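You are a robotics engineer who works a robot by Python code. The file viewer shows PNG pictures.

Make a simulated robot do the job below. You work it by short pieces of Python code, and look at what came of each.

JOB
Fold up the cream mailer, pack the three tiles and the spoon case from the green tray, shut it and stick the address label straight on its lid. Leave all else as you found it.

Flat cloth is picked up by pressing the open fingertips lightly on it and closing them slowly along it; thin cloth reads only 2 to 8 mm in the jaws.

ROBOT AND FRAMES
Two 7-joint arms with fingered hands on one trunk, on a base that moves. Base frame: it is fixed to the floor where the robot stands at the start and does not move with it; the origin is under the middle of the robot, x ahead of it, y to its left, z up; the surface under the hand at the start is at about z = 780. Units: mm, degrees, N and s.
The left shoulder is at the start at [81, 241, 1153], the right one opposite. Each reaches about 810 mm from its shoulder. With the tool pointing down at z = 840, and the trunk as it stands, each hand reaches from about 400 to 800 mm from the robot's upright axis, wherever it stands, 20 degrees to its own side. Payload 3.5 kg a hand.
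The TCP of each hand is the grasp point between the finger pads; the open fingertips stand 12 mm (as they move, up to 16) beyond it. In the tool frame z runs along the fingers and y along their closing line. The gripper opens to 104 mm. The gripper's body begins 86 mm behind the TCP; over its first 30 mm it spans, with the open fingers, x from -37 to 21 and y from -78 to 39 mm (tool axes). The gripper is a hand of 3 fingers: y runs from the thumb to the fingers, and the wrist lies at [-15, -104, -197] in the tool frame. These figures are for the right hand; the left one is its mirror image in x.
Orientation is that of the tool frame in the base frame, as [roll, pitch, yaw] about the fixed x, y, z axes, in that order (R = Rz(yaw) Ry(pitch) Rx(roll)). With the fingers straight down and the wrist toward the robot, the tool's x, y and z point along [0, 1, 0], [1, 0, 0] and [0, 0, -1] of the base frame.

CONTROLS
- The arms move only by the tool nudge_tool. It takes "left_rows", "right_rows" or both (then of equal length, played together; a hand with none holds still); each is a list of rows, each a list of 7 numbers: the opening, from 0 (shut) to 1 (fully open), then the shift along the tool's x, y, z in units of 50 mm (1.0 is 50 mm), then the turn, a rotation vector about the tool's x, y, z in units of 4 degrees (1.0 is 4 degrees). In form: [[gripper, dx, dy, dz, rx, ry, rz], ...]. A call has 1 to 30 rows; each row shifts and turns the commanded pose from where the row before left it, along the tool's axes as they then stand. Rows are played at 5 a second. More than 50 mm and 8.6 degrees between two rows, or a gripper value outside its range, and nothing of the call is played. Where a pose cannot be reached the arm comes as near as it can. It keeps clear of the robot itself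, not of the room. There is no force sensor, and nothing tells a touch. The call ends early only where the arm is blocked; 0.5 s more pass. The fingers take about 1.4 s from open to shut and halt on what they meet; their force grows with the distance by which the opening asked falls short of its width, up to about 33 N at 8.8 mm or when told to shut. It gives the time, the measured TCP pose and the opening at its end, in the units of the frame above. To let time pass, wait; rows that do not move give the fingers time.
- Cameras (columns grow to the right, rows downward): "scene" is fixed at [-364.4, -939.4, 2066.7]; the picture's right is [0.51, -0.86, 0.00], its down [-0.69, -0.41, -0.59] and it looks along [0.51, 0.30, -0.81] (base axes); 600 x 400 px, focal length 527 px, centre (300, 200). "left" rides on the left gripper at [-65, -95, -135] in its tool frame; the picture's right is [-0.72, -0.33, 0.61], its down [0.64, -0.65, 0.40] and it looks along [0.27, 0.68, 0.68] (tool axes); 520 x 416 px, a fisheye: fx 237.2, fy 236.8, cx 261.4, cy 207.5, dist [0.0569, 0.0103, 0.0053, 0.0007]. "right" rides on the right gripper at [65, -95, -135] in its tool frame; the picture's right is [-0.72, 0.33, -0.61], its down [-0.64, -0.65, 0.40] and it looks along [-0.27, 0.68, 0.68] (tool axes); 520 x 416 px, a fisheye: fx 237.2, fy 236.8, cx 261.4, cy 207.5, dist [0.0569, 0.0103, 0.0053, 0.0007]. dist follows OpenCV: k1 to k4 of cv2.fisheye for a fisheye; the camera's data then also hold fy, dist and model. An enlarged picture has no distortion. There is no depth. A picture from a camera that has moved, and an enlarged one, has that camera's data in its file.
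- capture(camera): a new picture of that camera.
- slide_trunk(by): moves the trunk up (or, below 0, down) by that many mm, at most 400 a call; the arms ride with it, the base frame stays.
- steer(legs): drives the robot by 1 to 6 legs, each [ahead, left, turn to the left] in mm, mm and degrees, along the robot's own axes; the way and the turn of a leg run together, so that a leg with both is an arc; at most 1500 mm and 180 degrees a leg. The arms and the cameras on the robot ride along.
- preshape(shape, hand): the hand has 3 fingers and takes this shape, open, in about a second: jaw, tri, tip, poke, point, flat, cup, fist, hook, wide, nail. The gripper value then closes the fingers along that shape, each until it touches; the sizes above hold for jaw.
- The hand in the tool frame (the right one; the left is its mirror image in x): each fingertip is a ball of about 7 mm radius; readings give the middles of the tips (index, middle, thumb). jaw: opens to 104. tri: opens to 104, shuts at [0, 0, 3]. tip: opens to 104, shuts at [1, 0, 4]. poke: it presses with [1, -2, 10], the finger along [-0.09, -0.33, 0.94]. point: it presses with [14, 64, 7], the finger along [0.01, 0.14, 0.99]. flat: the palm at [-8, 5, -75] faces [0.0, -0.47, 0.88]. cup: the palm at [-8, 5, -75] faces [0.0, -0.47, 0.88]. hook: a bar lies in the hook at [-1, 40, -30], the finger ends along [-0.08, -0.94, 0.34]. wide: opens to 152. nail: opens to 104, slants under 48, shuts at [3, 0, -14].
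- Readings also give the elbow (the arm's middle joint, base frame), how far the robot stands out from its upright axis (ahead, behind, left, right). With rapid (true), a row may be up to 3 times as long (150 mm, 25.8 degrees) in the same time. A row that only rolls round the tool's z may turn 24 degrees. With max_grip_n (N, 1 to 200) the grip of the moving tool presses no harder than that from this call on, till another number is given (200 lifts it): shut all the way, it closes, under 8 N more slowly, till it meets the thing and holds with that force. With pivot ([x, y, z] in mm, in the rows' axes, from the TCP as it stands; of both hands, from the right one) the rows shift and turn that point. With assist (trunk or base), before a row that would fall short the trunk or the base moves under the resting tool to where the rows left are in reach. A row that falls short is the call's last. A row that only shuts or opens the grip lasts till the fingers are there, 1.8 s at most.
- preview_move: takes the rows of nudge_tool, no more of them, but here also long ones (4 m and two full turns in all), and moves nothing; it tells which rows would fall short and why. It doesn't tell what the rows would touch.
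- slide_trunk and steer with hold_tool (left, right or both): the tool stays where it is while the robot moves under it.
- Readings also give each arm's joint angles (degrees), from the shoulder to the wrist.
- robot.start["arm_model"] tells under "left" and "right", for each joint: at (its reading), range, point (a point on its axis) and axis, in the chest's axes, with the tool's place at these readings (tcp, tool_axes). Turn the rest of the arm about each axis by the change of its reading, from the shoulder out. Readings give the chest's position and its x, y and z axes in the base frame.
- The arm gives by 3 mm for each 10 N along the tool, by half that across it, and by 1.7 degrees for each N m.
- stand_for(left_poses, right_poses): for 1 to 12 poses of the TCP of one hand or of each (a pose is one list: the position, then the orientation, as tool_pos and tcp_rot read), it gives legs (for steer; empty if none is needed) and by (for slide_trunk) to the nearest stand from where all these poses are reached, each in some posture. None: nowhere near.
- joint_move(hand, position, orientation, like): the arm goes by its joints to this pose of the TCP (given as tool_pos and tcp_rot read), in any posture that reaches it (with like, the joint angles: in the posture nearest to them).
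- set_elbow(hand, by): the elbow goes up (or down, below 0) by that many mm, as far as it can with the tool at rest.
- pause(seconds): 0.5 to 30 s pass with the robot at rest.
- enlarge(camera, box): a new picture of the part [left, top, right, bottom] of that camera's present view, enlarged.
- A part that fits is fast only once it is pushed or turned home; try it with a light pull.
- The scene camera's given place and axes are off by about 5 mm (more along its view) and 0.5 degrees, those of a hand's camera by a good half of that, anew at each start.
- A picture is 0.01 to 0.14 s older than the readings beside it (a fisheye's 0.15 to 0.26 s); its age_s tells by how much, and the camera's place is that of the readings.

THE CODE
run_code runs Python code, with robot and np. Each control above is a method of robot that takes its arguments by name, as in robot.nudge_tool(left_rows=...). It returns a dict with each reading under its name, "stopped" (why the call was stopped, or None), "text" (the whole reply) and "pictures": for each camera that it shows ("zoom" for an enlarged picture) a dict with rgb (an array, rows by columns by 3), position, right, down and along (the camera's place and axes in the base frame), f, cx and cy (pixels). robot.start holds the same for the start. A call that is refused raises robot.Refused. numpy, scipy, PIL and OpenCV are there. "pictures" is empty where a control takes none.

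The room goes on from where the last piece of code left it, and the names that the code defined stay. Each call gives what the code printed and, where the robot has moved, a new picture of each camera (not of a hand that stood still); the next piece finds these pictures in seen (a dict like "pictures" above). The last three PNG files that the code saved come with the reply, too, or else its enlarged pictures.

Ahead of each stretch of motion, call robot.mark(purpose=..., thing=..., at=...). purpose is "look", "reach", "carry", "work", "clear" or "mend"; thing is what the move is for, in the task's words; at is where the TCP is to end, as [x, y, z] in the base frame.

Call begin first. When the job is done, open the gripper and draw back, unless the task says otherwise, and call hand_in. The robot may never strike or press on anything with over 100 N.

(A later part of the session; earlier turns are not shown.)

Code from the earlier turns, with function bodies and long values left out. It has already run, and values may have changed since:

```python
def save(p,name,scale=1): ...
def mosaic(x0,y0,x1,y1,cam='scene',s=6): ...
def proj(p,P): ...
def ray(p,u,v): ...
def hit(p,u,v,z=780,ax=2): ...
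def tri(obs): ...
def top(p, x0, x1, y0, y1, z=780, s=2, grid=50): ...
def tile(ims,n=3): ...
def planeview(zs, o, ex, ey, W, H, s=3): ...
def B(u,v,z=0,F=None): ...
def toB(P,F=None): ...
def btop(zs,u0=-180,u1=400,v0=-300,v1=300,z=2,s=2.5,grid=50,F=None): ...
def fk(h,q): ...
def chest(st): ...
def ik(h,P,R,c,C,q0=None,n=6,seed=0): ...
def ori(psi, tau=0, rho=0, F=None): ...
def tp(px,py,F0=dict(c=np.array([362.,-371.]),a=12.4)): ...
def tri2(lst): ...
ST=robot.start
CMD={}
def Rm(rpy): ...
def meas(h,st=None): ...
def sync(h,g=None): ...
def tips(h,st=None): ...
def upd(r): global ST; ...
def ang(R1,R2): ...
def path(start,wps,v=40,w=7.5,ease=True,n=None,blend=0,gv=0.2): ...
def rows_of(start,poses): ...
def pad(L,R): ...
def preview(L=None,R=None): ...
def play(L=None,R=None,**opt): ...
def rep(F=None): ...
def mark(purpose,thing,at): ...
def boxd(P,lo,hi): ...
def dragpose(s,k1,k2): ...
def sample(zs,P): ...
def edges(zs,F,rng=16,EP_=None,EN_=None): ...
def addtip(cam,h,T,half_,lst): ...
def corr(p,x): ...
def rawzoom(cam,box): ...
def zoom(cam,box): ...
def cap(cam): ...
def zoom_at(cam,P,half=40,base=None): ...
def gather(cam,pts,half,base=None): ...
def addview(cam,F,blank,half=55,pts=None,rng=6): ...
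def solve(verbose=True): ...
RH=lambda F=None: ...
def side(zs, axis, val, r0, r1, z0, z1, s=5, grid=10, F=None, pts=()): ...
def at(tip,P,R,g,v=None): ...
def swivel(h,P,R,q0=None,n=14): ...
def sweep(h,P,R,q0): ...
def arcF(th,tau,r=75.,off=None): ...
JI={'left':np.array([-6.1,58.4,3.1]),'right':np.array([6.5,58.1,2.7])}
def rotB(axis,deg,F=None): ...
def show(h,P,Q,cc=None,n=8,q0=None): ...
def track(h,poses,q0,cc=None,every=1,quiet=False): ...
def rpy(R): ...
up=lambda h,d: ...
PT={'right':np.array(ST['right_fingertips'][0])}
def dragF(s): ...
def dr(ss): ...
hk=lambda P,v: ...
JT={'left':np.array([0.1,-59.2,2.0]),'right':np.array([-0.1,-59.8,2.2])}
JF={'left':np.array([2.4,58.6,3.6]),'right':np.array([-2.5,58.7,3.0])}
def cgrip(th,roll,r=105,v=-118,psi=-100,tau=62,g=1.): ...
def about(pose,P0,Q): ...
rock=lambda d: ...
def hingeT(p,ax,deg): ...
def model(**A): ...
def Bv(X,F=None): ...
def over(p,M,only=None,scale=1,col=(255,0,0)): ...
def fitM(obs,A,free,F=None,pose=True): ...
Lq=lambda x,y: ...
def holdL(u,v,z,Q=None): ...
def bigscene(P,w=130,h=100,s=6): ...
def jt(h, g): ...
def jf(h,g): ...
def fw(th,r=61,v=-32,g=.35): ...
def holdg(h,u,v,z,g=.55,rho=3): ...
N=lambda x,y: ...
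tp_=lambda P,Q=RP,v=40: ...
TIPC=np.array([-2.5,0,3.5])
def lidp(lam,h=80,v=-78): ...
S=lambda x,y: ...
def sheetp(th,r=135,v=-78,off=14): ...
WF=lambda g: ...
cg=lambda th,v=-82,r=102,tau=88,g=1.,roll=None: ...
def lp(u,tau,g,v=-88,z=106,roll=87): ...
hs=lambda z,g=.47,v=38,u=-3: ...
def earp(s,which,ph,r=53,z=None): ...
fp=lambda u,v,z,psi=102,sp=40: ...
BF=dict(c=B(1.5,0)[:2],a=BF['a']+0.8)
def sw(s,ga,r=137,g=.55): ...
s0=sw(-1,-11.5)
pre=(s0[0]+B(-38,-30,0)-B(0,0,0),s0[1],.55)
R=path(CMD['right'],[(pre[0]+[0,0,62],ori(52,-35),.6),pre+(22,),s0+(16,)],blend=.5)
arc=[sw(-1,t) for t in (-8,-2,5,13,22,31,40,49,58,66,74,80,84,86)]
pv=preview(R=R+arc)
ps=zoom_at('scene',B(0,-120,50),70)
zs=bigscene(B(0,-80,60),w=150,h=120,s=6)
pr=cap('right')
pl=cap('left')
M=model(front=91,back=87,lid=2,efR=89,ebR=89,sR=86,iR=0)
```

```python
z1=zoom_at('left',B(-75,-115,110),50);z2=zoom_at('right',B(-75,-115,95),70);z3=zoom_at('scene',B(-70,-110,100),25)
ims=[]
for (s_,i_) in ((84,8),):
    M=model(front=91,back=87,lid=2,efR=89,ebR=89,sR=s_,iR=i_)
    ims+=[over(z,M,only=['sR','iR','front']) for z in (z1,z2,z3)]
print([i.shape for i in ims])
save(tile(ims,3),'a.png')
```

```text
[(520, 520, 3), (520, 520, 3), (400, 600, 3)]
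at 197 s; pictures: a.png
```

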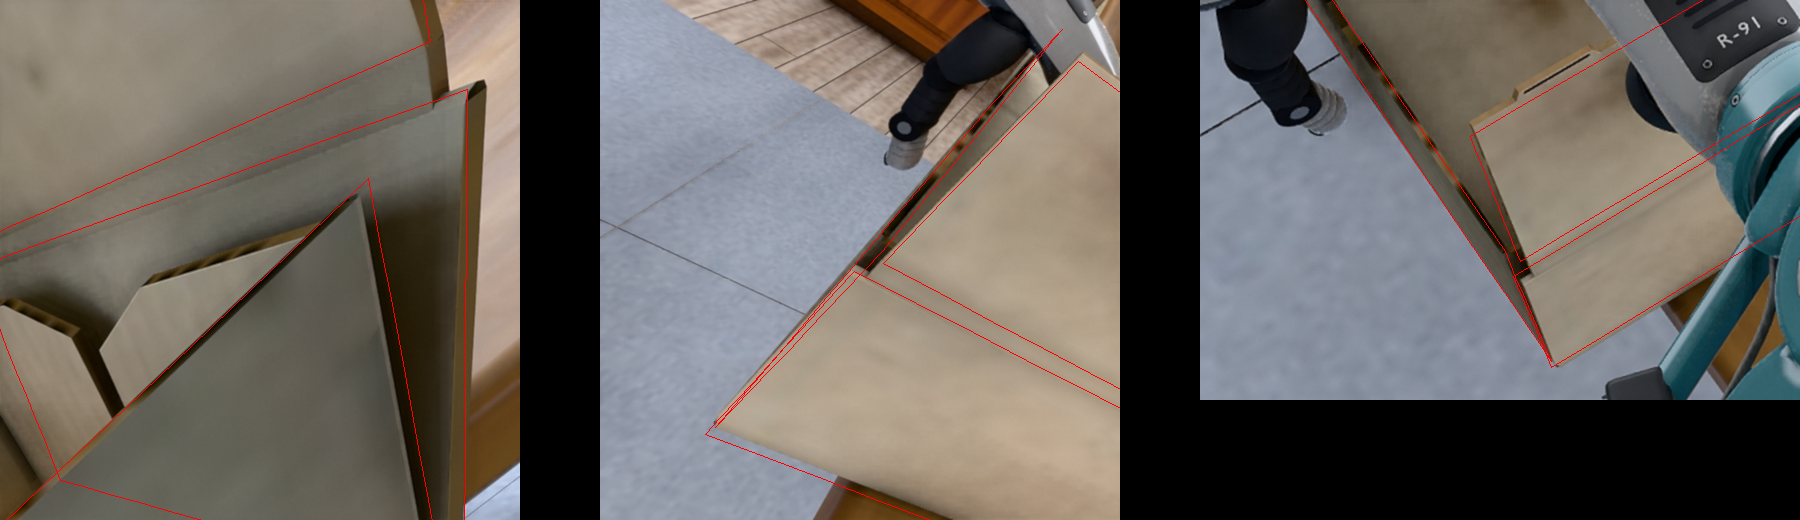

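```python
def fl(be,r,n=8.5):
    b=np.radians(be);return np.array([-115.8+6*np.sin(b/2)+r*np.sin(b)-n*np.cos(b),78+6*np.cos(b/2)+r*np.cos(b)+n*np.sin(b)])
def HN(s): return 'right' if s<0 else 'left'
def rt(s,be,r,tau,g,u=-8,psi=89):
    v,z=fl(be,r);return at(jt('',g),B(u,-s*v,z),ori(-s*psi,tau),g)
def rf(s,be,r,tau,g,u=-5,psi=90):
    v,z=fl(be,r);return at(jf(HN(s),g),B(u,-s*v,z),ori(-s*psi,tau),g)
def rp(s,be,r,zt,u=-5,vt=-124.3,psi=90):
    f=fl(be,r);d=f-np.array([vt,zt]);S=np.linalg.norm(d);g=max(.07,(S-15.5)/102.5);tau=-np.degrees(np.arctan2(d[1],d[0]))
    return at(jt('',g),B(u-2.5,-s*vt,zt),ori(-s*psi,tau),g)
def roll1(s): return [rt(s,10,54,-41,.52),rt(s,24,53,-43,.46),rt(s,37,50,-45,.4),rt(s,48,45,-45,.3),rt(s,53,37,-41,.18),rt(s,57,32,-35,.12),
        rf(s,63,58,-26,.15),rf(s,67,57,-18,.3),rf(s,71,57,-13,.48),rf(s,76,57,-11,.64),rf(s,85,57,-16,.67),rf(s,94,57,-22,.66),rp(s,104,56,47)]
def dump(s,W):
    h=HN(s)
    for P,R,g in [w[:3] for w in W]:
        t=toB(P+R@jt('',g));f=toB(P+R@jf(h,g));print('th',t.round(0),'f',f.round(0),round(g,2),'tau',round(np.degrees(np.arcsin(-R[2,1]))))
W=roll1(-1);dump(-1,W)
R1=path(CMD['right'],W,v=22,w=7,gv=.12)
print(len(R1));preview(R=R1);track('right',R1,ST['right_joints'] if 'right_joints' in ST else [34,22,-10,102,97,-80,-55],every=3)
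```

```text
th [  -8. -114.  139.] f [ -5. -62. 183.] 0.52 tau -41
th [  -8. -101.  136.] f [ -5. -54. 178.] 0.46 tau -43
th [ -8. -91. 129.] f [ -5. -50. 168.] 0.4 tau -45
th [ -8. -86. 120.] f [ -5. -52. 152.] 0.3 tau -45
th [ -8. -89. 112.] f [ -5. -63. 134.] 0.18 tau -41
th [ -8. -91. 108.] f [ -5. -68. 123.] 0.12 tau -35
th [ -8. -93. 104.] f [ -5. -65. 117.] 0.15 tau -26
th [  -7. -108.   99.] f [ -5. -63. 113.] 0.3 tau -18
th [  -8. -124.   96.] f [ -5. -61. 109.] 0.48 tau -13
th [  -8. -139.   90.] f [ -5. -59. 105.] 0.64 tau -11
th [  -8. -137.   74.] f [ -5. -56.  96.] 0.67 tau -16
th [  -8. -131.   56.] f [ -5. -54.  87.] 0.66 tau -22
th [  -8. -124.   47.] f [ -5. -54.  75.] 0.59 tau -23
14
preview: every row is in reach
right fingertips at the last pose, as now bent (base frame): [[118.0, -225.0, 854.0], [134.0, -230.0, 854.0], [98.0, -289.0, 827.0]]
0 [35, 21, -11, 101, 97, -80, -56] 0.0 [ -38. -470.  126.]
3 [32, 18, -13, 97, 96, -79, -62] 0.0 [ -49. -458.  115.]
6 [39, 22, -21, 101, 83, -83, -51] 0.0 [ -21. -470.  138.]
9 [43, 23, -26, 102, 77, -88, -45] 0.0 [  -5. -475.  152.]
12 [36, 22, -21, 97, 83, -82, -57] 0.0 [ -35. -473.  129.]
13 [35, 22, -21, 96, 83, -81, -59] 0.0 [ -38. -471.  127.]
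at 197 s; pictures: scene
```

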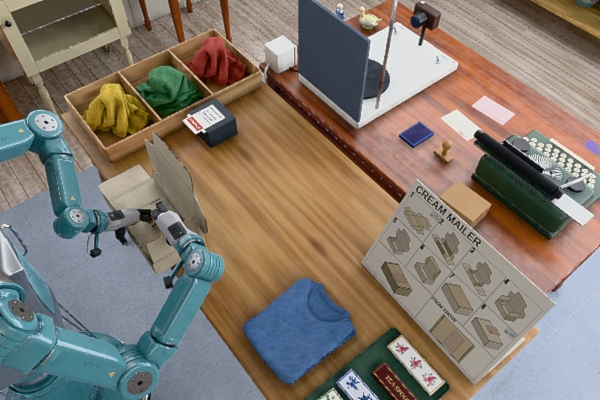

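```python
mark('work','right inner flap of the mailer',W[6][0])
r=play(R=path(CMD['right'],W[:7],v=14,w=6,gv=.08))
rep(BF)
def look_side(s,sR,iR,A=None):
    zs=bigscene(B(0,s*60,60),w=130,h=100,s=6) 
    pr=cap('right');pl=cap('left');n='R' if s<0 else 'L'
    A=dict(A or dict(front=91,back=87,lid=2,efR=89,ebR=89));A['s'+n]=sR;A['i'+n]=iR
    M=model(**A);o=['s'+n,'i'+n,'front','floor']
    save(over(zs,M,only=o),'a.png')
    z1=zoom_at('left',B(-60,s*95,70),110,pl);z2=zoom_at('right',B(-30,s*95,70),110,pr)
    save(tile([over(z1,M,only=o,scale=1.5),over(z2,M,only=o,scale=1.5)],2),'b.png')
    return zs,z1,z2
zs,z1,z2=look_side(-1,90,63)
```

```text
left tcpB [-49.9  32.7   6.2] err [-0.9 -2.2  6.7] 1.4deg w 72.2 q [77, 22, -111, 122, 10, -95, 111]
   tips [[-6.8, 27.6, 10.6], [-7.1, 45.0, 10.2], [-92.1, 30.7, -4.8]] tool [[-6.0, 43.0, 4.2], [11.4, 43.0, 4.6], [-1.0, -43.6, 2.4]]
right tcpB [ -8.1 -80.9 112.6] err [-0.6 -0.7 -1.2] 0.3deg w 21.2 q [38, 22, -20, 101, 85, -82, -52]
   tips [[-13.9, -71.6, 116.1], [3.4, -66.4, 116.4], [-9.4, -84.0, 113.8]] tool [[5.9, 9.8, 0.9], [-11.4, 14.7, 3.0], [1.3, -2.3, -2.5]]
at 199 s; pictures: scene, right, a.png, b.png
```

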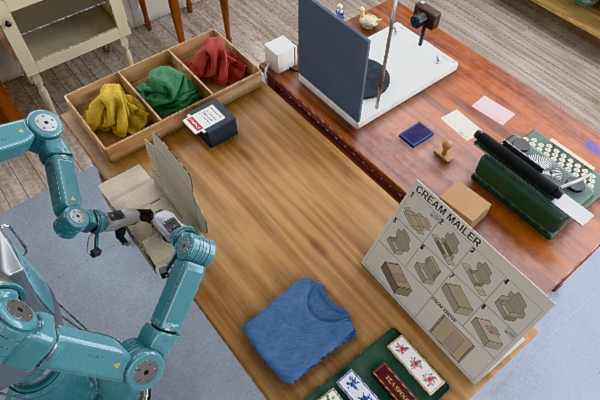

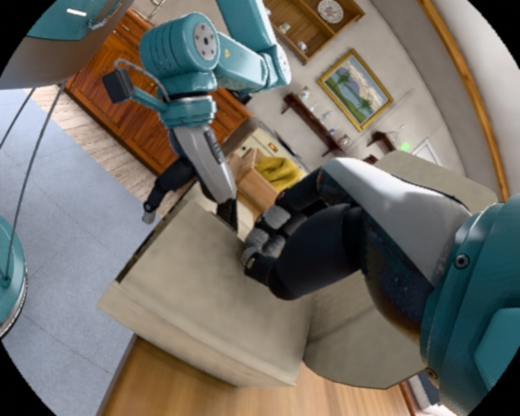

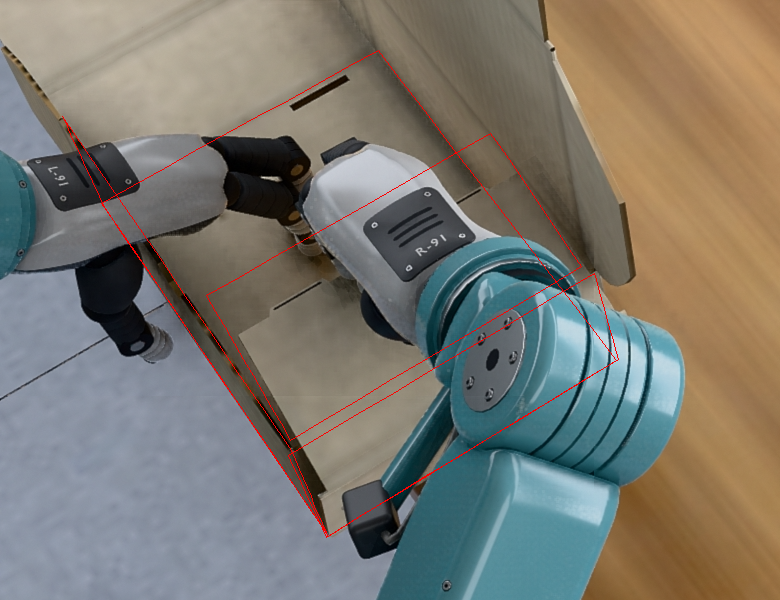

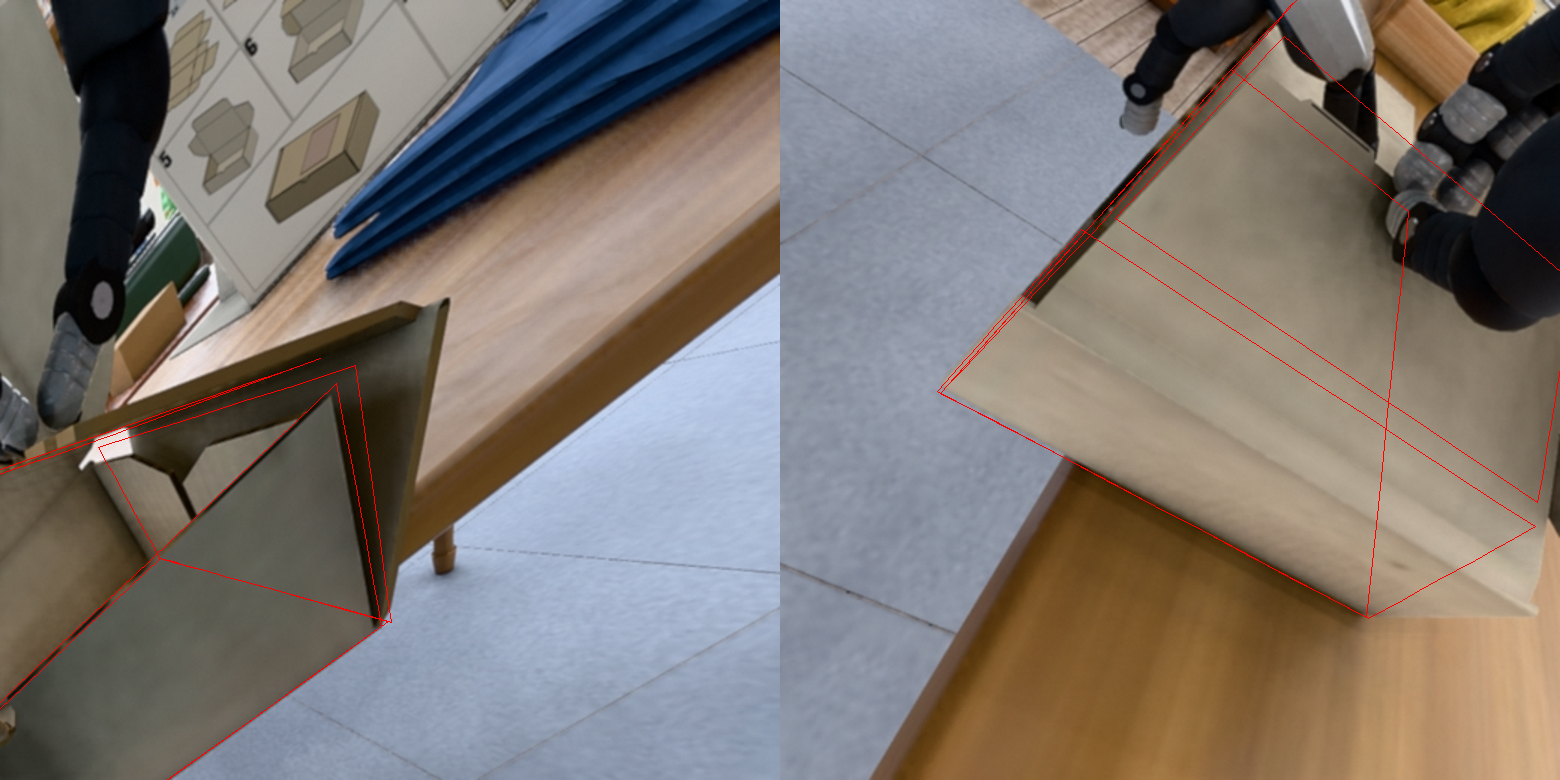

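```python
obs=[(zs,'iR',1,np.array([239,335.])),(zs,'sR',1,np.array([320,497.])),(z1,'sR',1,np.array([446,302])/1.5),(z2,'sR',1,np.array([1028-780,297])/1.5),(z2,'iR',1,np.array([1262-780,62])/1.5),(z2,'sR',2,np.array([1535-780,612])/1.5),(z2,'sR',0,np.array([939-780,392])/1.5),(z2,'sR',3,np.array([1368-780,617])/1.5)]
A_,F_=fitM(obs,dict(front=91,back=87,lid=2,sR=75,iR=80),['sR','iR'])
M=model(**A_);print(M['sR'].round(0),M['iR'].round(0))
```

```text
pose [0.6 0.6] 0.2 {'front': 91, 'back': 87, 'lid': 2, 'sR': 74.2, 'iR': 77.6} res [3.8 3.8 2.8 2.3 1.3 1.3 0.7 1.1]
[[ -78. -116.    2.]
 [ -78. -137.   75.]
 [  78. -137.   75.]
 [  78. -116.    2.]] [[ -74. -134.   81.]
 [ -72.  -69.  116.]
 [  72.  -69.  116.]
 [  74. -134.   81.]]
at 199 s; pictures: none, as the robot has not moved
```

```python
def ff(s,v,z,tau,g,u=-5,psi=90,sp=None): return at(jf(HN(s),g),B(u,-s*v,z),ori(-s*psi,tau),g,sp)
W=[ff(-1,-72,121,-34,.13),ff(-1,-82,120,-35,.12),ff(-1,-92,115,-29,.13),ff(-1,-91,109,-16,.24)]
dump(-1,W)
mark('work','right inner flap of the mailer',W[-1][0])
r=play(R=path(CMD['right'],W,v=12,w=6,gv=.08))
rep(BF)
zs,z1,z2=look_side(-1,72,80)
```

```text
th [ -7. -96. 105.] f [ -5. -72. 121.] 0.13 tau -34
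th [  -8. -105.  105.] f [ -5. -82. 120.] 0.12 tau -35
th [  -7. -118.  102.] f [ -5. -92. 115.] 0.13 tau -29
th [  -7. -130.   99.] f [ -5. -91. 109.] 0.24 tau -16
left tcpB [-49.8  32.6   6.3] err [-0.9 -2.3  6.8] 1.4deg w 72.2 q [77, 22, -111, 122, 10, -95, 111]
   tips [[-6.7, 27.5, 10.7], [-7.1, 44.9, 10.3], [-92.1, 30.6, -4.7]] tool [[-6.0, 43.0, 4.2], [11.4, 43.0, 4.6], [-1.0, -43.6, 2.4]]
right tcpB [  -8.1 -112.2  107.1] err [-0.6 -1.2 -0.1] 0.3deg w 26.1 q [41, 26, -23, 103, 82, -86, -48]
   tips [[-14.3, -92.1, 108.9], [2.2, -90.6, 109.0], [-8.0, -131.2, 99.0]] tool [[6.2, 19.8, 3.8], [-10.3, 21.3, 4.2], [-0.2, -20.5, 2.5]]
at 201 s; pictures: scene, right, a.png, b.png
```

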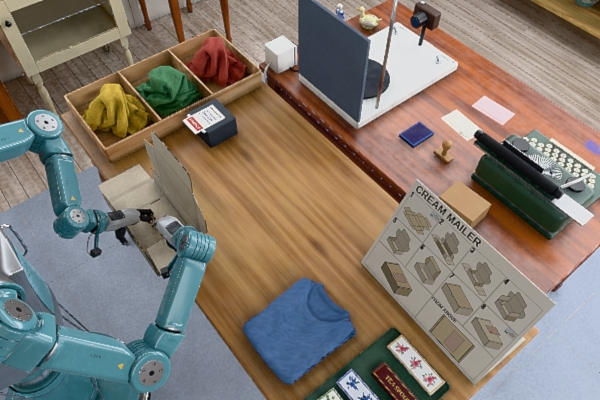

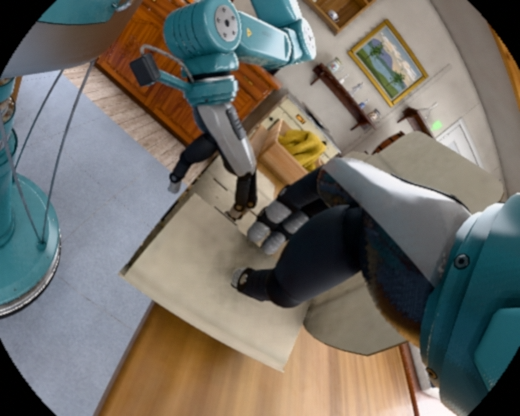

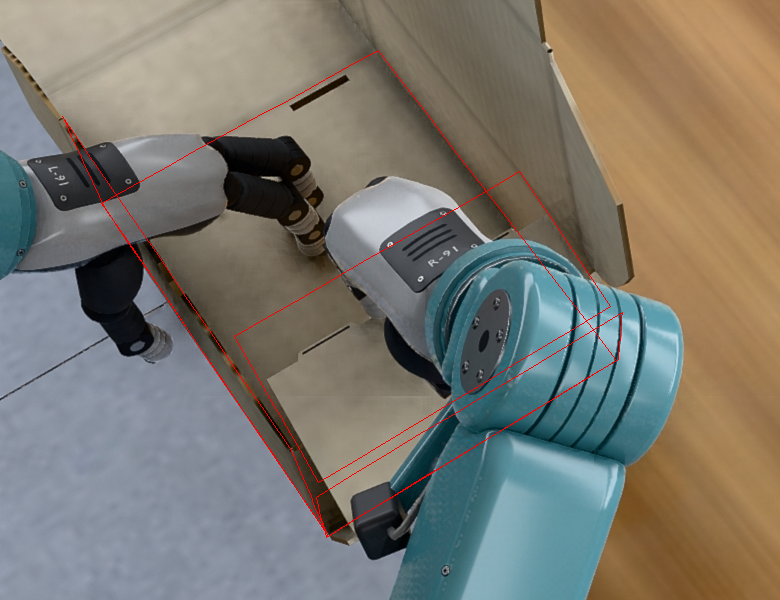

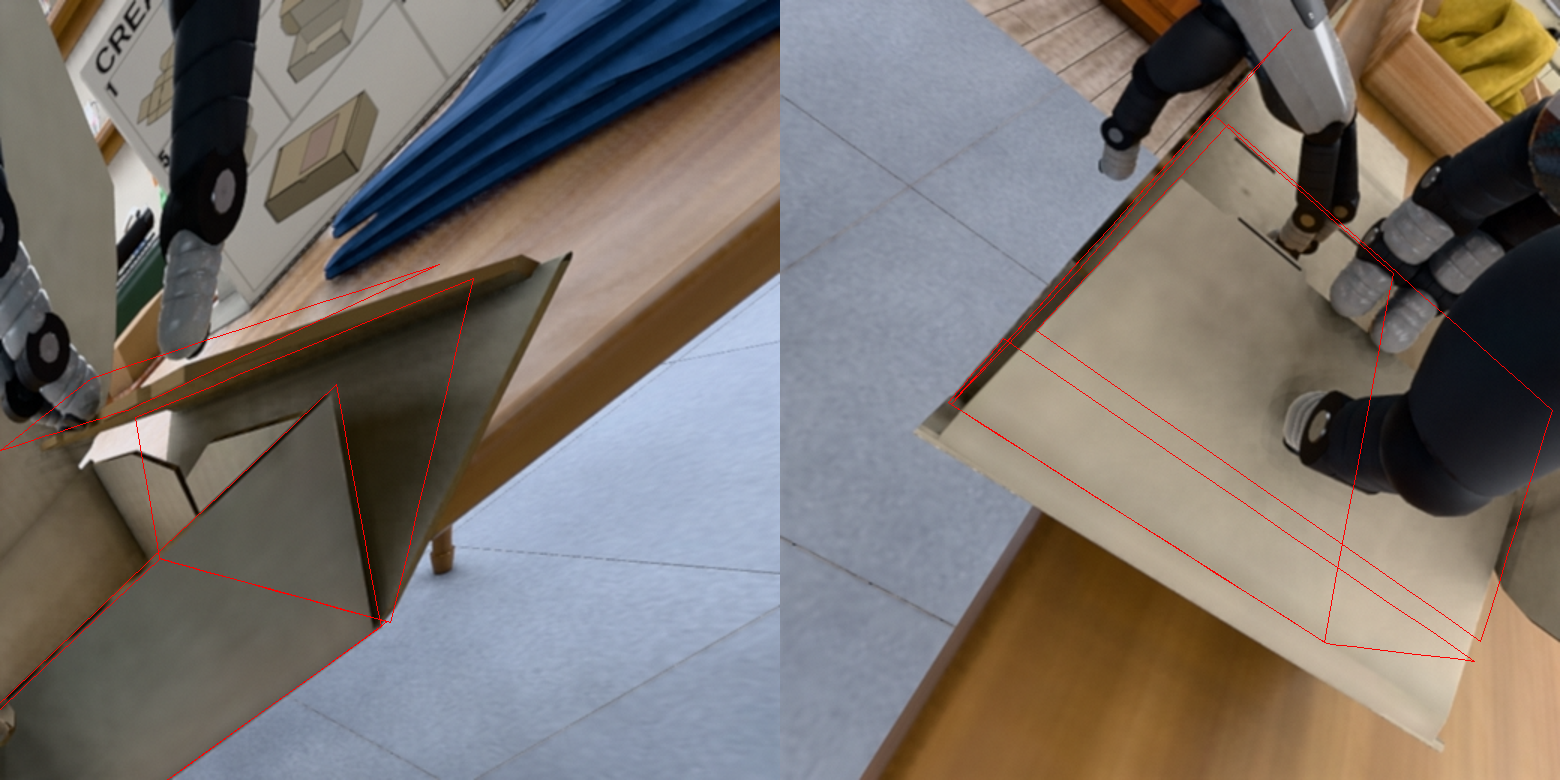

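```python
obs=[(zs,'iR',1,np.array([267,378.])),(zs,'sR',1,np.array([352,543.])),(z1,'sR',1,np.array([569,256])/1.5),(z2,'sR',1,np.array([916-780,432])/1.5),(z2,'iR',1,np.array([1184-780,178])/1.5),(z2,'sR',2,np.array([1443-780,747])/1.5)]
A_,F_=fitM(obs,dict(front=91,back=87,lid=2,sR=60,iR=90),['sR','iR'],pose=False)
M=model(**A_);print(M['sR'].round(0),M['iR'].round(0))
print(tri([(zs,267,378),(z2,(1184-780)/1.5,178/1.5)]));print(toB(tri([(zs,267,378),(z2,(1184-780)/1.5,178/1.5)])[0]))
print(toB(tri([(zs,352,543),(z2,(916-780)/1.5,432/1.5),(z1,569/1.5,256/1.5)])[0]))
za=zoom_at('left',B(-8,-95,105),30);zb=zoom_at('right',B(-8,-95,105),40)
save(tile([over(za,M,only=['iR'],scale=1.5),over(zb,M,only=['iR'],scale=1.5)],2),'a.png')
```

```text
pose [0. 0.] 0.0 {'front': 91, 'back': 87, 'lid': 2, 'sR': 54.7, 'iR': 94.6} res [2.2 3.6 4.4 1.  0.5 1.9]
[[ -78. -116.    2.]
 [ -78. -160.   64.]
 [  78. -160.   64.]
 [  78. -116.    2.]] [[ -74. -158.   70.]
 [ -72.  -95.  108.]
 [  72.  -95.  108.]
 [  74. -158.   70.]]
(array([  51.56776109, -238.076144  ,  886.55881954]), [0.9, 0.9])
[-70.57960378 -94.02621981 106.55881954]
[ -76.71612917 -160.16382799   61.94184692]
at 201 s; pictures: a.png
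```

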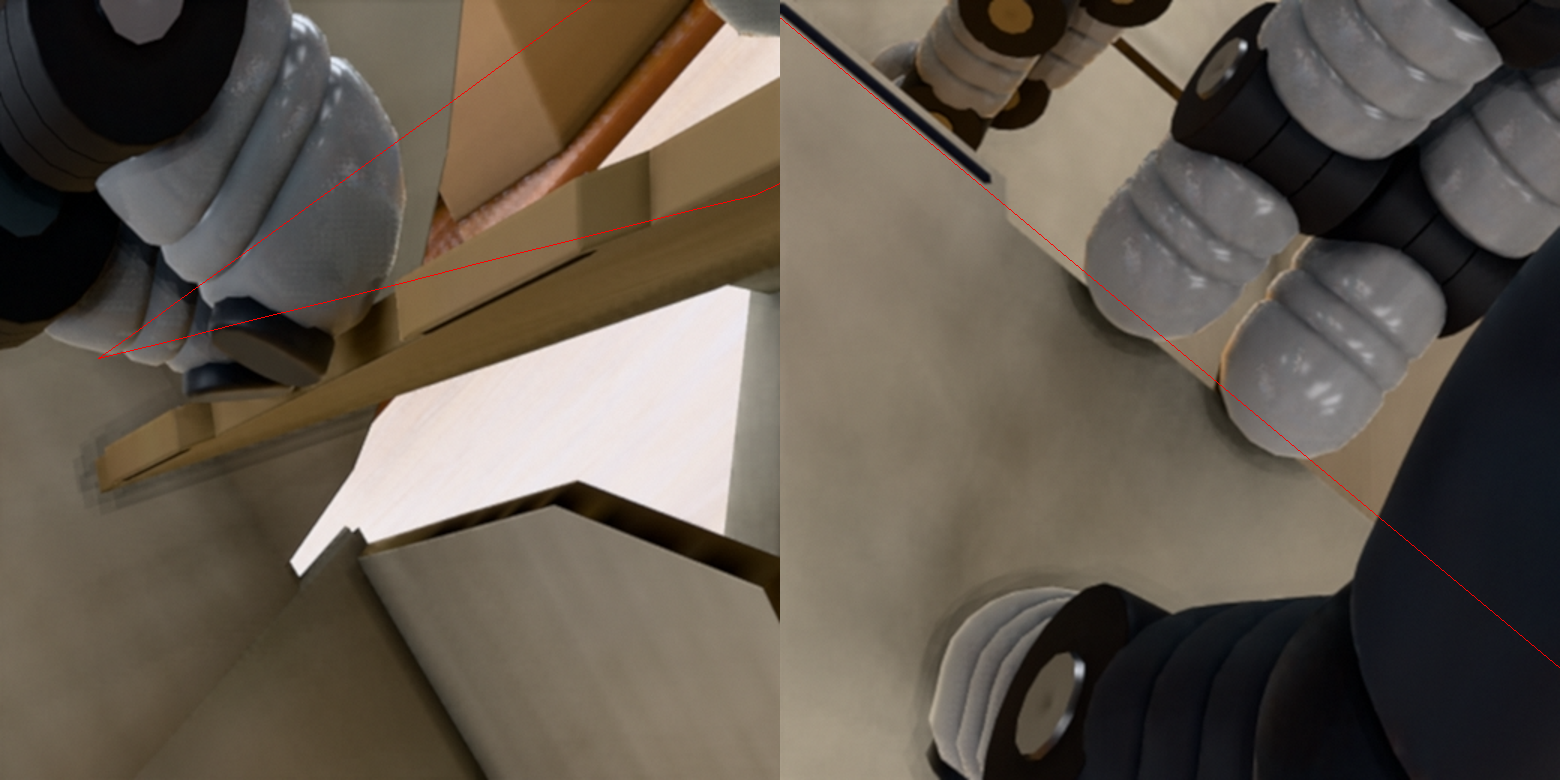

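```python
def tt(s,v,z,tau,g,u=-8,psi=90,sp=None): return at(jt('',g),B(u,-s*v,z),ori(-s*psi,tau),g,sp)
W=[tt(-1,-131,99,-24,.33),tt(-1,-132,100,-40,.37),tt(-1,-137,102,-55,.31),tt(-1,-149,102,-58,.28),ff(-1,-139,120,-58,.4),ff(-1,-137,118,-58,.55)]
dump(-1,W)
R1=path(CMD['right'],W,v=14,w=7,gv=.09)
r=preview(R=R1);track('right',R1,[41,26,-23,103,82,-86,-48],every=4)
if 'every row' in r['text']:
    mark('mend','right inner flap of the mailer',W[-1][0])
    r=play(R=R1);rep(BF)
    zs,z1,z2=look_side(-1,58,64)
```

```text
th [  -8. -131.   99.] f [ -5. -86. 118.] 0.33 tau -24
th [  -8. -132.  100.] f [ -6. -91. 134.] 0.37 tau -40
th [  -8. -137.  102.] f [  -6. -109.  140.] 0.31 tau -55
th [  -8. -149.  102.] f [  -5. -125.  139.] 0.28 tau -58
th [  -7. -170.   73.] f [  -5. -139.  120.] 0.4 tau -58
th [  -8. -176.   58.] f [  -5. -137.  118.] 0.55 tau -58
preview: every row is in reach
right fingertips at the last pose, as now bent (base frame): [[84.0, -307.0, 884.0], [100.0, -313.0, 885.0], [82.0, -329.0, 851.0]]
0 [40, 26, -21, 102, 84, -85, -50] 0.0 [ -20. -489.  147.]
4 [30, 21, -8, 93, 103, -83, -69] 0.0 [ -58. -473.  117.]
8 [28, 19, -1, 80, 114, -90, -82] 0.0 [ -68. -467.  110.]
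11 [28, 19, -1, 76, 114, -92, -85] 0.0 [ -68. -468.  110.]
left tcpB [-49.9  32.8   6.4] err [-0.9 -2.1  6.9] 1.4deg w 72.2 q [77, 22, -111, 122, 10, -95, 111]
   tips [[-6.8, 27.7, 10.8], [-7.1, 45.1, 10.4], [-92.2, 30.8, -4.6]] tool [[-6.0, 43.0, 4.2], [11.4, 43.0, 4.6], [-1.0, -43.6, 2.4]]
right tcpB [  -8.3 -158.2   87.8] err [-0.8  0.9 -2.1] 0.4deg w 54.3 q [27, 20, -2, 77, 115, -91, -86]
   tips [[-14.1, -135.3, 117.6], [1.9, -136.4, 114.9], [-8.0, -174.9, 54.9]] tool [[5.7, 37.4, 3.4], [-10.3, 34.5, 4.0], [-0.2, -36.7, 3.4]]
at 204 s; pictures: scene, right, a.png, b.png
```

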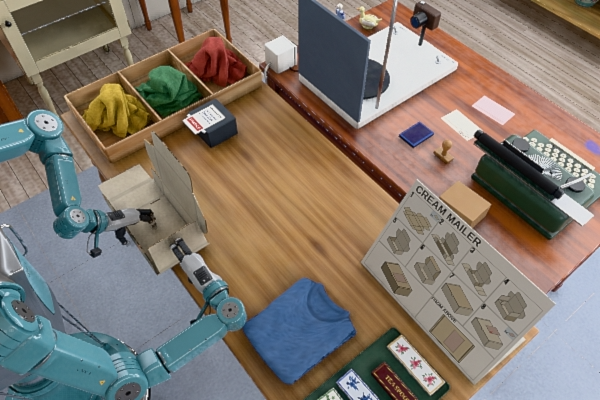

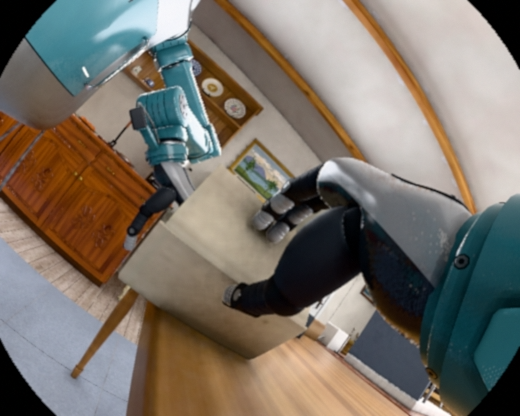

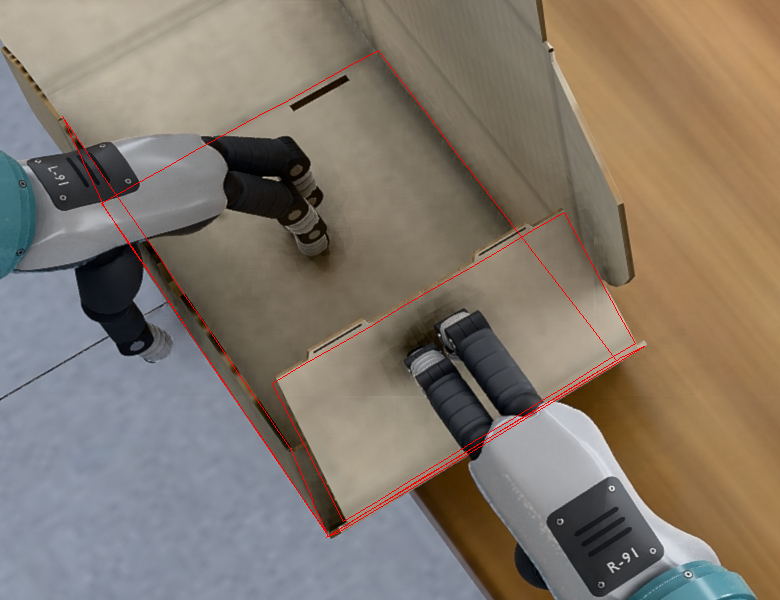

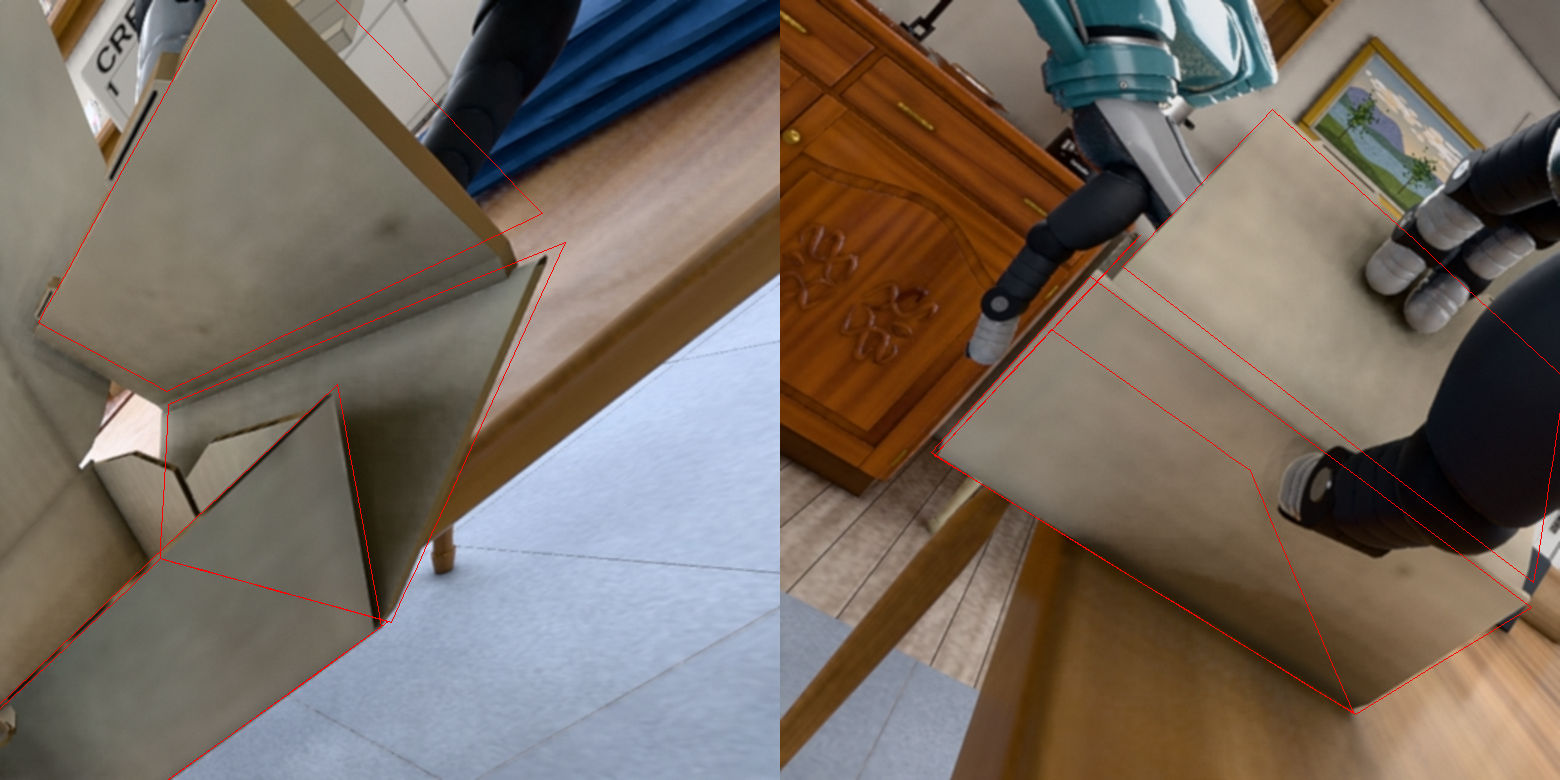

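```python
dr=lambda t:np.array([-np.cos(np.radians(t)),np.sin(np.radians(t))]);nr=lambda t:np.array([-np.sin(np.radians(t)),-np.cos(np.radians(t))])
def st2(s,ga,ph,r,rho,u=-5,nt=8.5,nf=8.5):
    O=np.array([-115.8,2]);f=O+76*dr(ga)+6*dr(ga+ph/2)+r*dr(ga+ph)+nf*nr(ga+ph);t=O+rho*dr(ga)+nt*nr(ga)
    d=f-t;S=np.linalg.norm(d);g=max(.07,(S-15.5)/102.5);tau=-np.degrees(np.arctan2(d[1],d[0]))
    return ff(s,f[0],f[1],max(tau,-58),g,u)
def roll2(s): return [st2(s,62,76,48,62,nt=20),st2(s,69,87,49,58,nt=11),st2(s,78,99,50,53),st2(s,86,111,51,48),st2(s,89.5,124,52,43),st2(s,90,138,52,38),st2(s,90,152,53,33)]
W=roll2(-1);dump(-1,W)
R1=path(CMD['right'],W,v=14,w=6,gv=.07)
r=preview(R=R1);print(len(R1))
if 'every row' in r['text']:
    mark('work','right inner flap of the mailer',W[-1][0])
    r=play(R=R1);rep(BF)
    zs,z1,z2=look_side(-1,90,152)
```

```text
th [  -8. -163.   48.] f [  -5. -120.  113.] 0.61 tau -57
th [  -8. -148.   53.] f [ -5. -99. 106.] 0.55 tau -49
th [  -7. -136.   53.] f [ -5. -78.  92.] 0.53 tau -35
th [  -8. -128.   50.] f [ -5. -65.  75.] 0.51 tau -22
th [  -8. -125.   46.] f [ -5. -63.  59.] 0.47 tau -13
th [  -8. -124.   41.] f [ -5. -69.  47.] 0.39 tau -7
th [  -7. -124.   36.] f [ -5. -78.  37.] 0.3 tau -2
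preview: every row is in reach
right fingertips at the last pose, as now bent (base frame): [[116.0, -231.0, 817.0], [131.0, -240.0, 817.0], [94.0, -301.0, 815.0]]
13
left tcpB [-50.   32.5   6.1] err [-1.  -2.3  6.6] 1.4deg w 72.3 q [77, 22, -111, 122, 10, -95, 111]
   tips [[-6.9, 27.5, 10.5], [-7.2, 44.9, 10.1], [-92.3, 30.6, -4.9]] tool [[-6.0, 43.0, 4.2], [11.4, 43.0, 4.6], [-1.0, -43.6, 2.4]]
right tcpB [  -6.5 -101.5   39.5] err [ 1.  -0.7 -0.1] 0.6deg w 33.7 q [42, 23, -33, 99, 67, -86, -46]
   tips [[-11.8, -77.8, 36.6], [4.3, -76.1, 36.1], [-6.5, -123.0, 35.5]] tool [[5.5, 23.5, 3.8], [-10.6, 25.3, 4.4], [-0.1, -21.7, 3.2]]
at 208 s; pictures: scene, right, a.png, b.png
```

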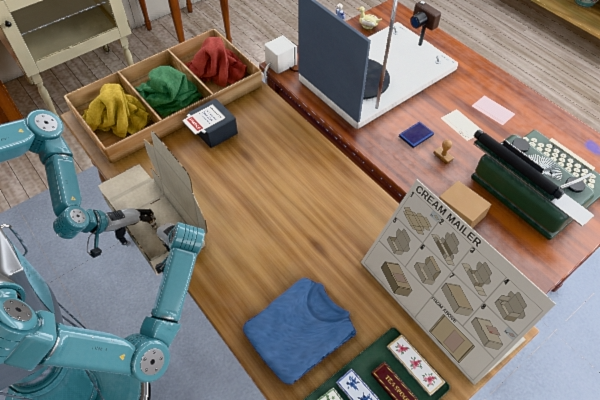

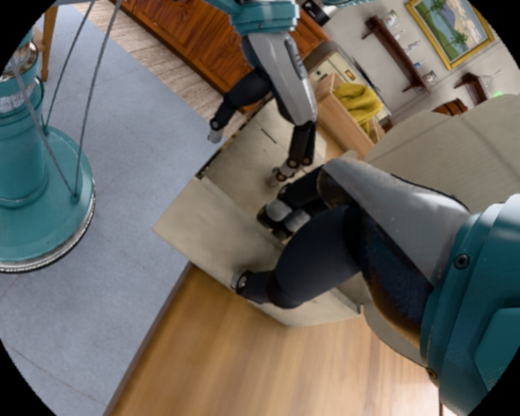

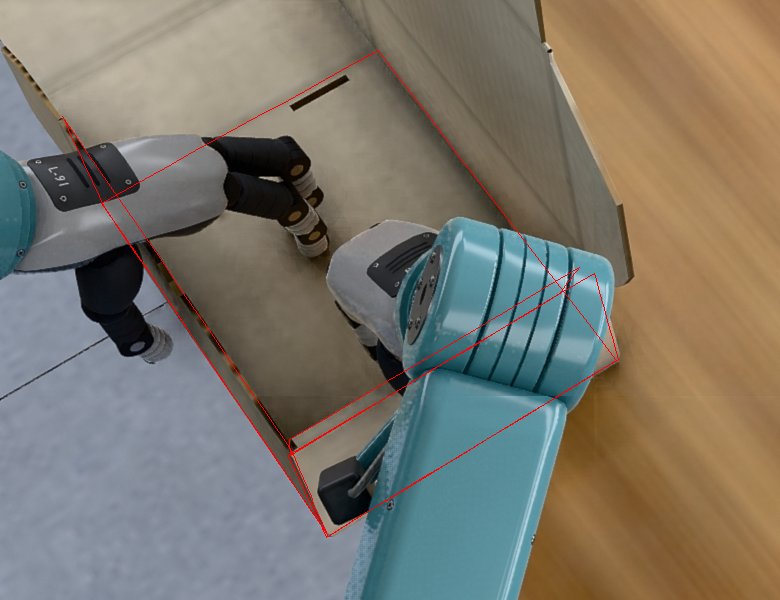

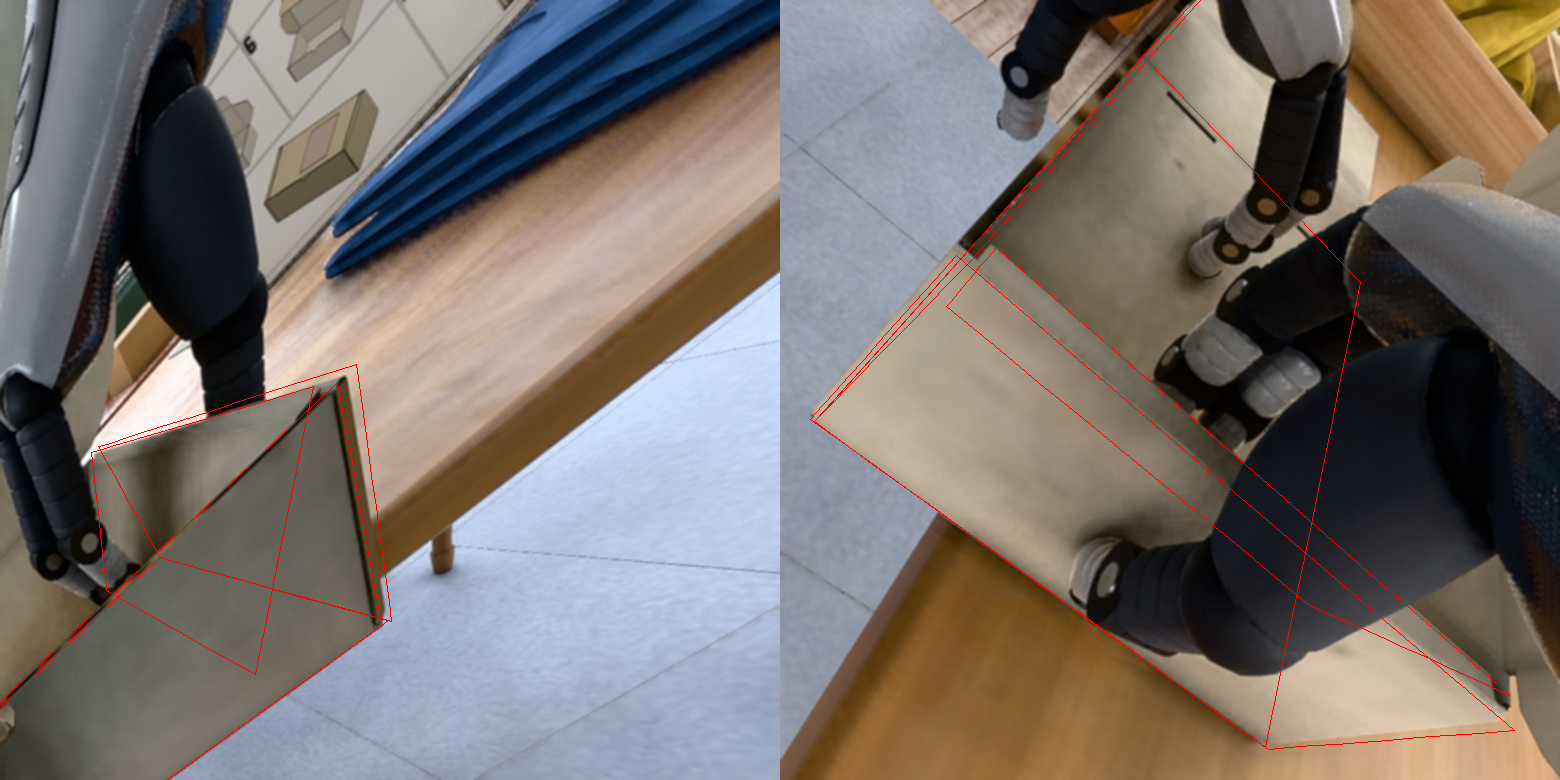

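```python
def pinchW(s): 
    a=st2(s,90,166,54,28);b=st2(s,90,180,55,23)
    return [a,b,(b[0],b[1],0.)]
W=pinchW(-1);dump(-1,W)
mark('work','right inner flap of the mailer',W[-1][0])
R1=path(CMD['right'],W[:2],v=8,w=6,gv=.05)+[W[2]]
r=play(R=R1,max_grip_n=22);rep(BF)
zs,z1,z2=look_side(-1,90,180)
```

```text
th [  -8. -124.   31.] f [ -5. -89.  28.] 0.2 tau 3
th [  -7. -124.   26.] f [  -5. -101.   23.] 0.07 tau 5
th [  -7. -120.   25.] f [  -5. -105.   23.] 0.0 tau 5
left tcpB [-50.4  32.8   6.4] err [-1.4 -2.   6.9] 1.4deg w 72.4 q [77, 22, -111, 122, 10, -95, 111]
   tips [[-7.3, 27.6, 10.8], [-7.5, 45.0, 10.4], [-92.6, 31.0, -4.6]] tool [[-6.0, 43.0, 4.2], [11.4, 43.0, 4.6], [-1.0, -43.6, 2.4]]
right tcpB [  -7.5 -105.8   37.1] err [-0.   6.4  9.3] 1.4deg w 24.3 q [45, 22, -36, 99, 63, -89, -44]
   tips [[-14.0, -87.4, 33.4], [4.6, -87.1, 33.1], [-7.2, -121.5, 36.2]] tool [[6.6, 18.6, 2.3], [-12.0, 19.0, 2.9], [-0.4, -15.6, 2.0]]
at 210 s; pictures: scene, right, a.png, b.png
```

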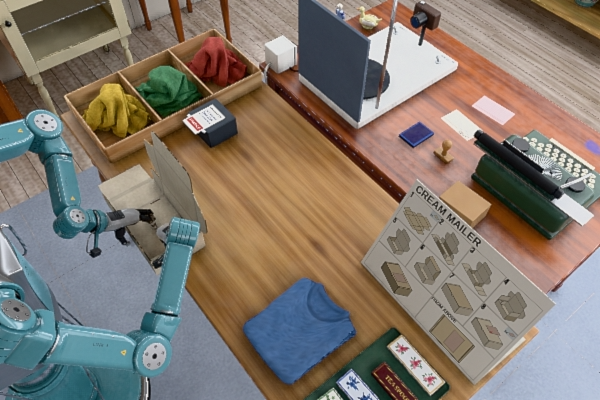

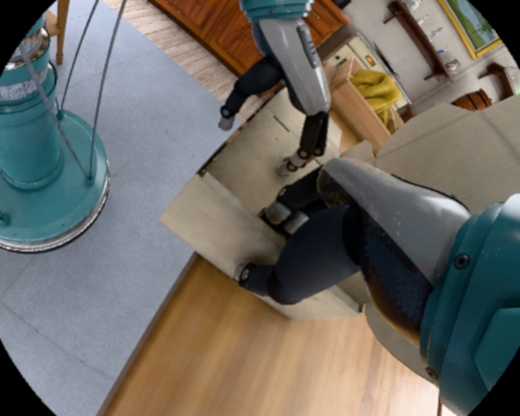

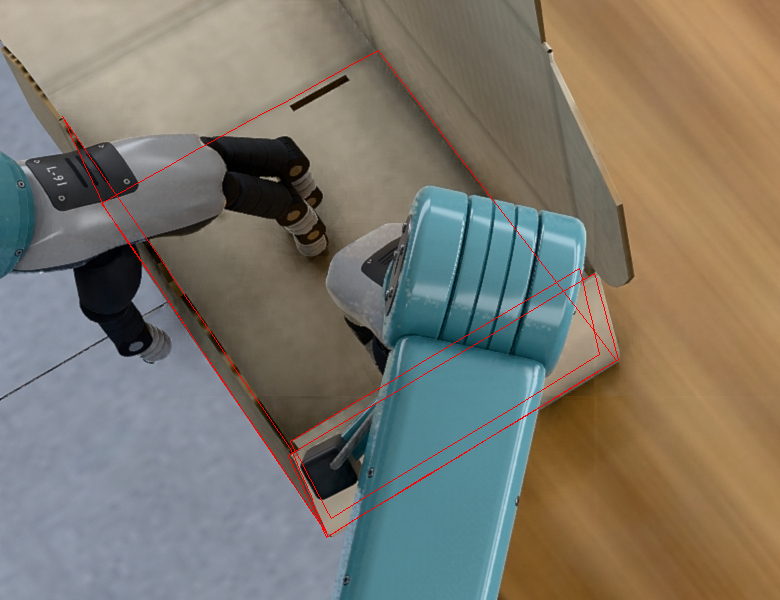

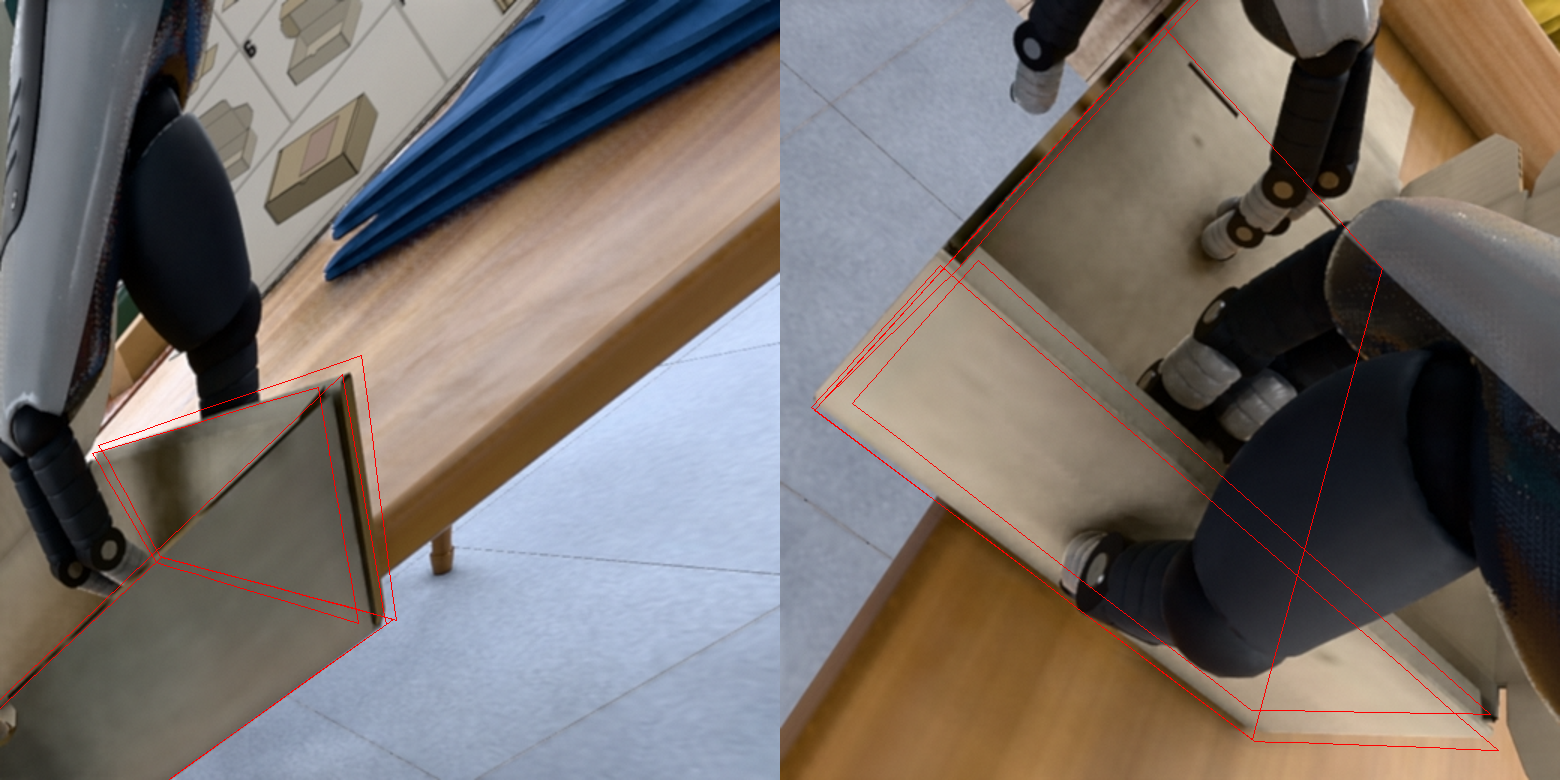

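```python
P,R_,g=CMD['right'];d=B(0,3.5,10.5)-B(0,0,0)
mark('work','right inner flap of the mailer',P+d)
r=play(R=[(P+d*.5,R_,0.),(P+d,R_,0.),(P+d,R_,0.)],max_grip_n=200);rep(BF)
zs,z1,z2=look_side(-1,90,180)
```

```text
left tcpB [-49.7  32.6   6.3] err [-0.7 -2.2  6.8] 1.3deg w 72.1 q [78, 22, -111, 122, 10, -95, 111]
   tips [[-6.5, 27.6, 10.6], [-6.9, 45.0, 10.2], [-91.9, 30.7, -4.6]] tool [[-6.0, 43.0, 4.2], [11.4, 43.0, 4.6], [-1.0, -43.6, 2.4]]
right tcpB [  -6.3 -107.9   38.7] err [1.2 0.8 0.4] 0.9deg w 21.2 q [45, 22, -36, 99, 63, -90, -43]
   tips [[-13.2, -91.0, 33.4], [2.9, -90.0, 34.1], [-7.5, -122.1, 38.5]] tool [[7.0, 17.2, 3.9], [-9.1, 18.3, 3.3], [1.1, -14.1, 1.3]]
at 211 s; pictures: scene, right, a.png, b.png
```

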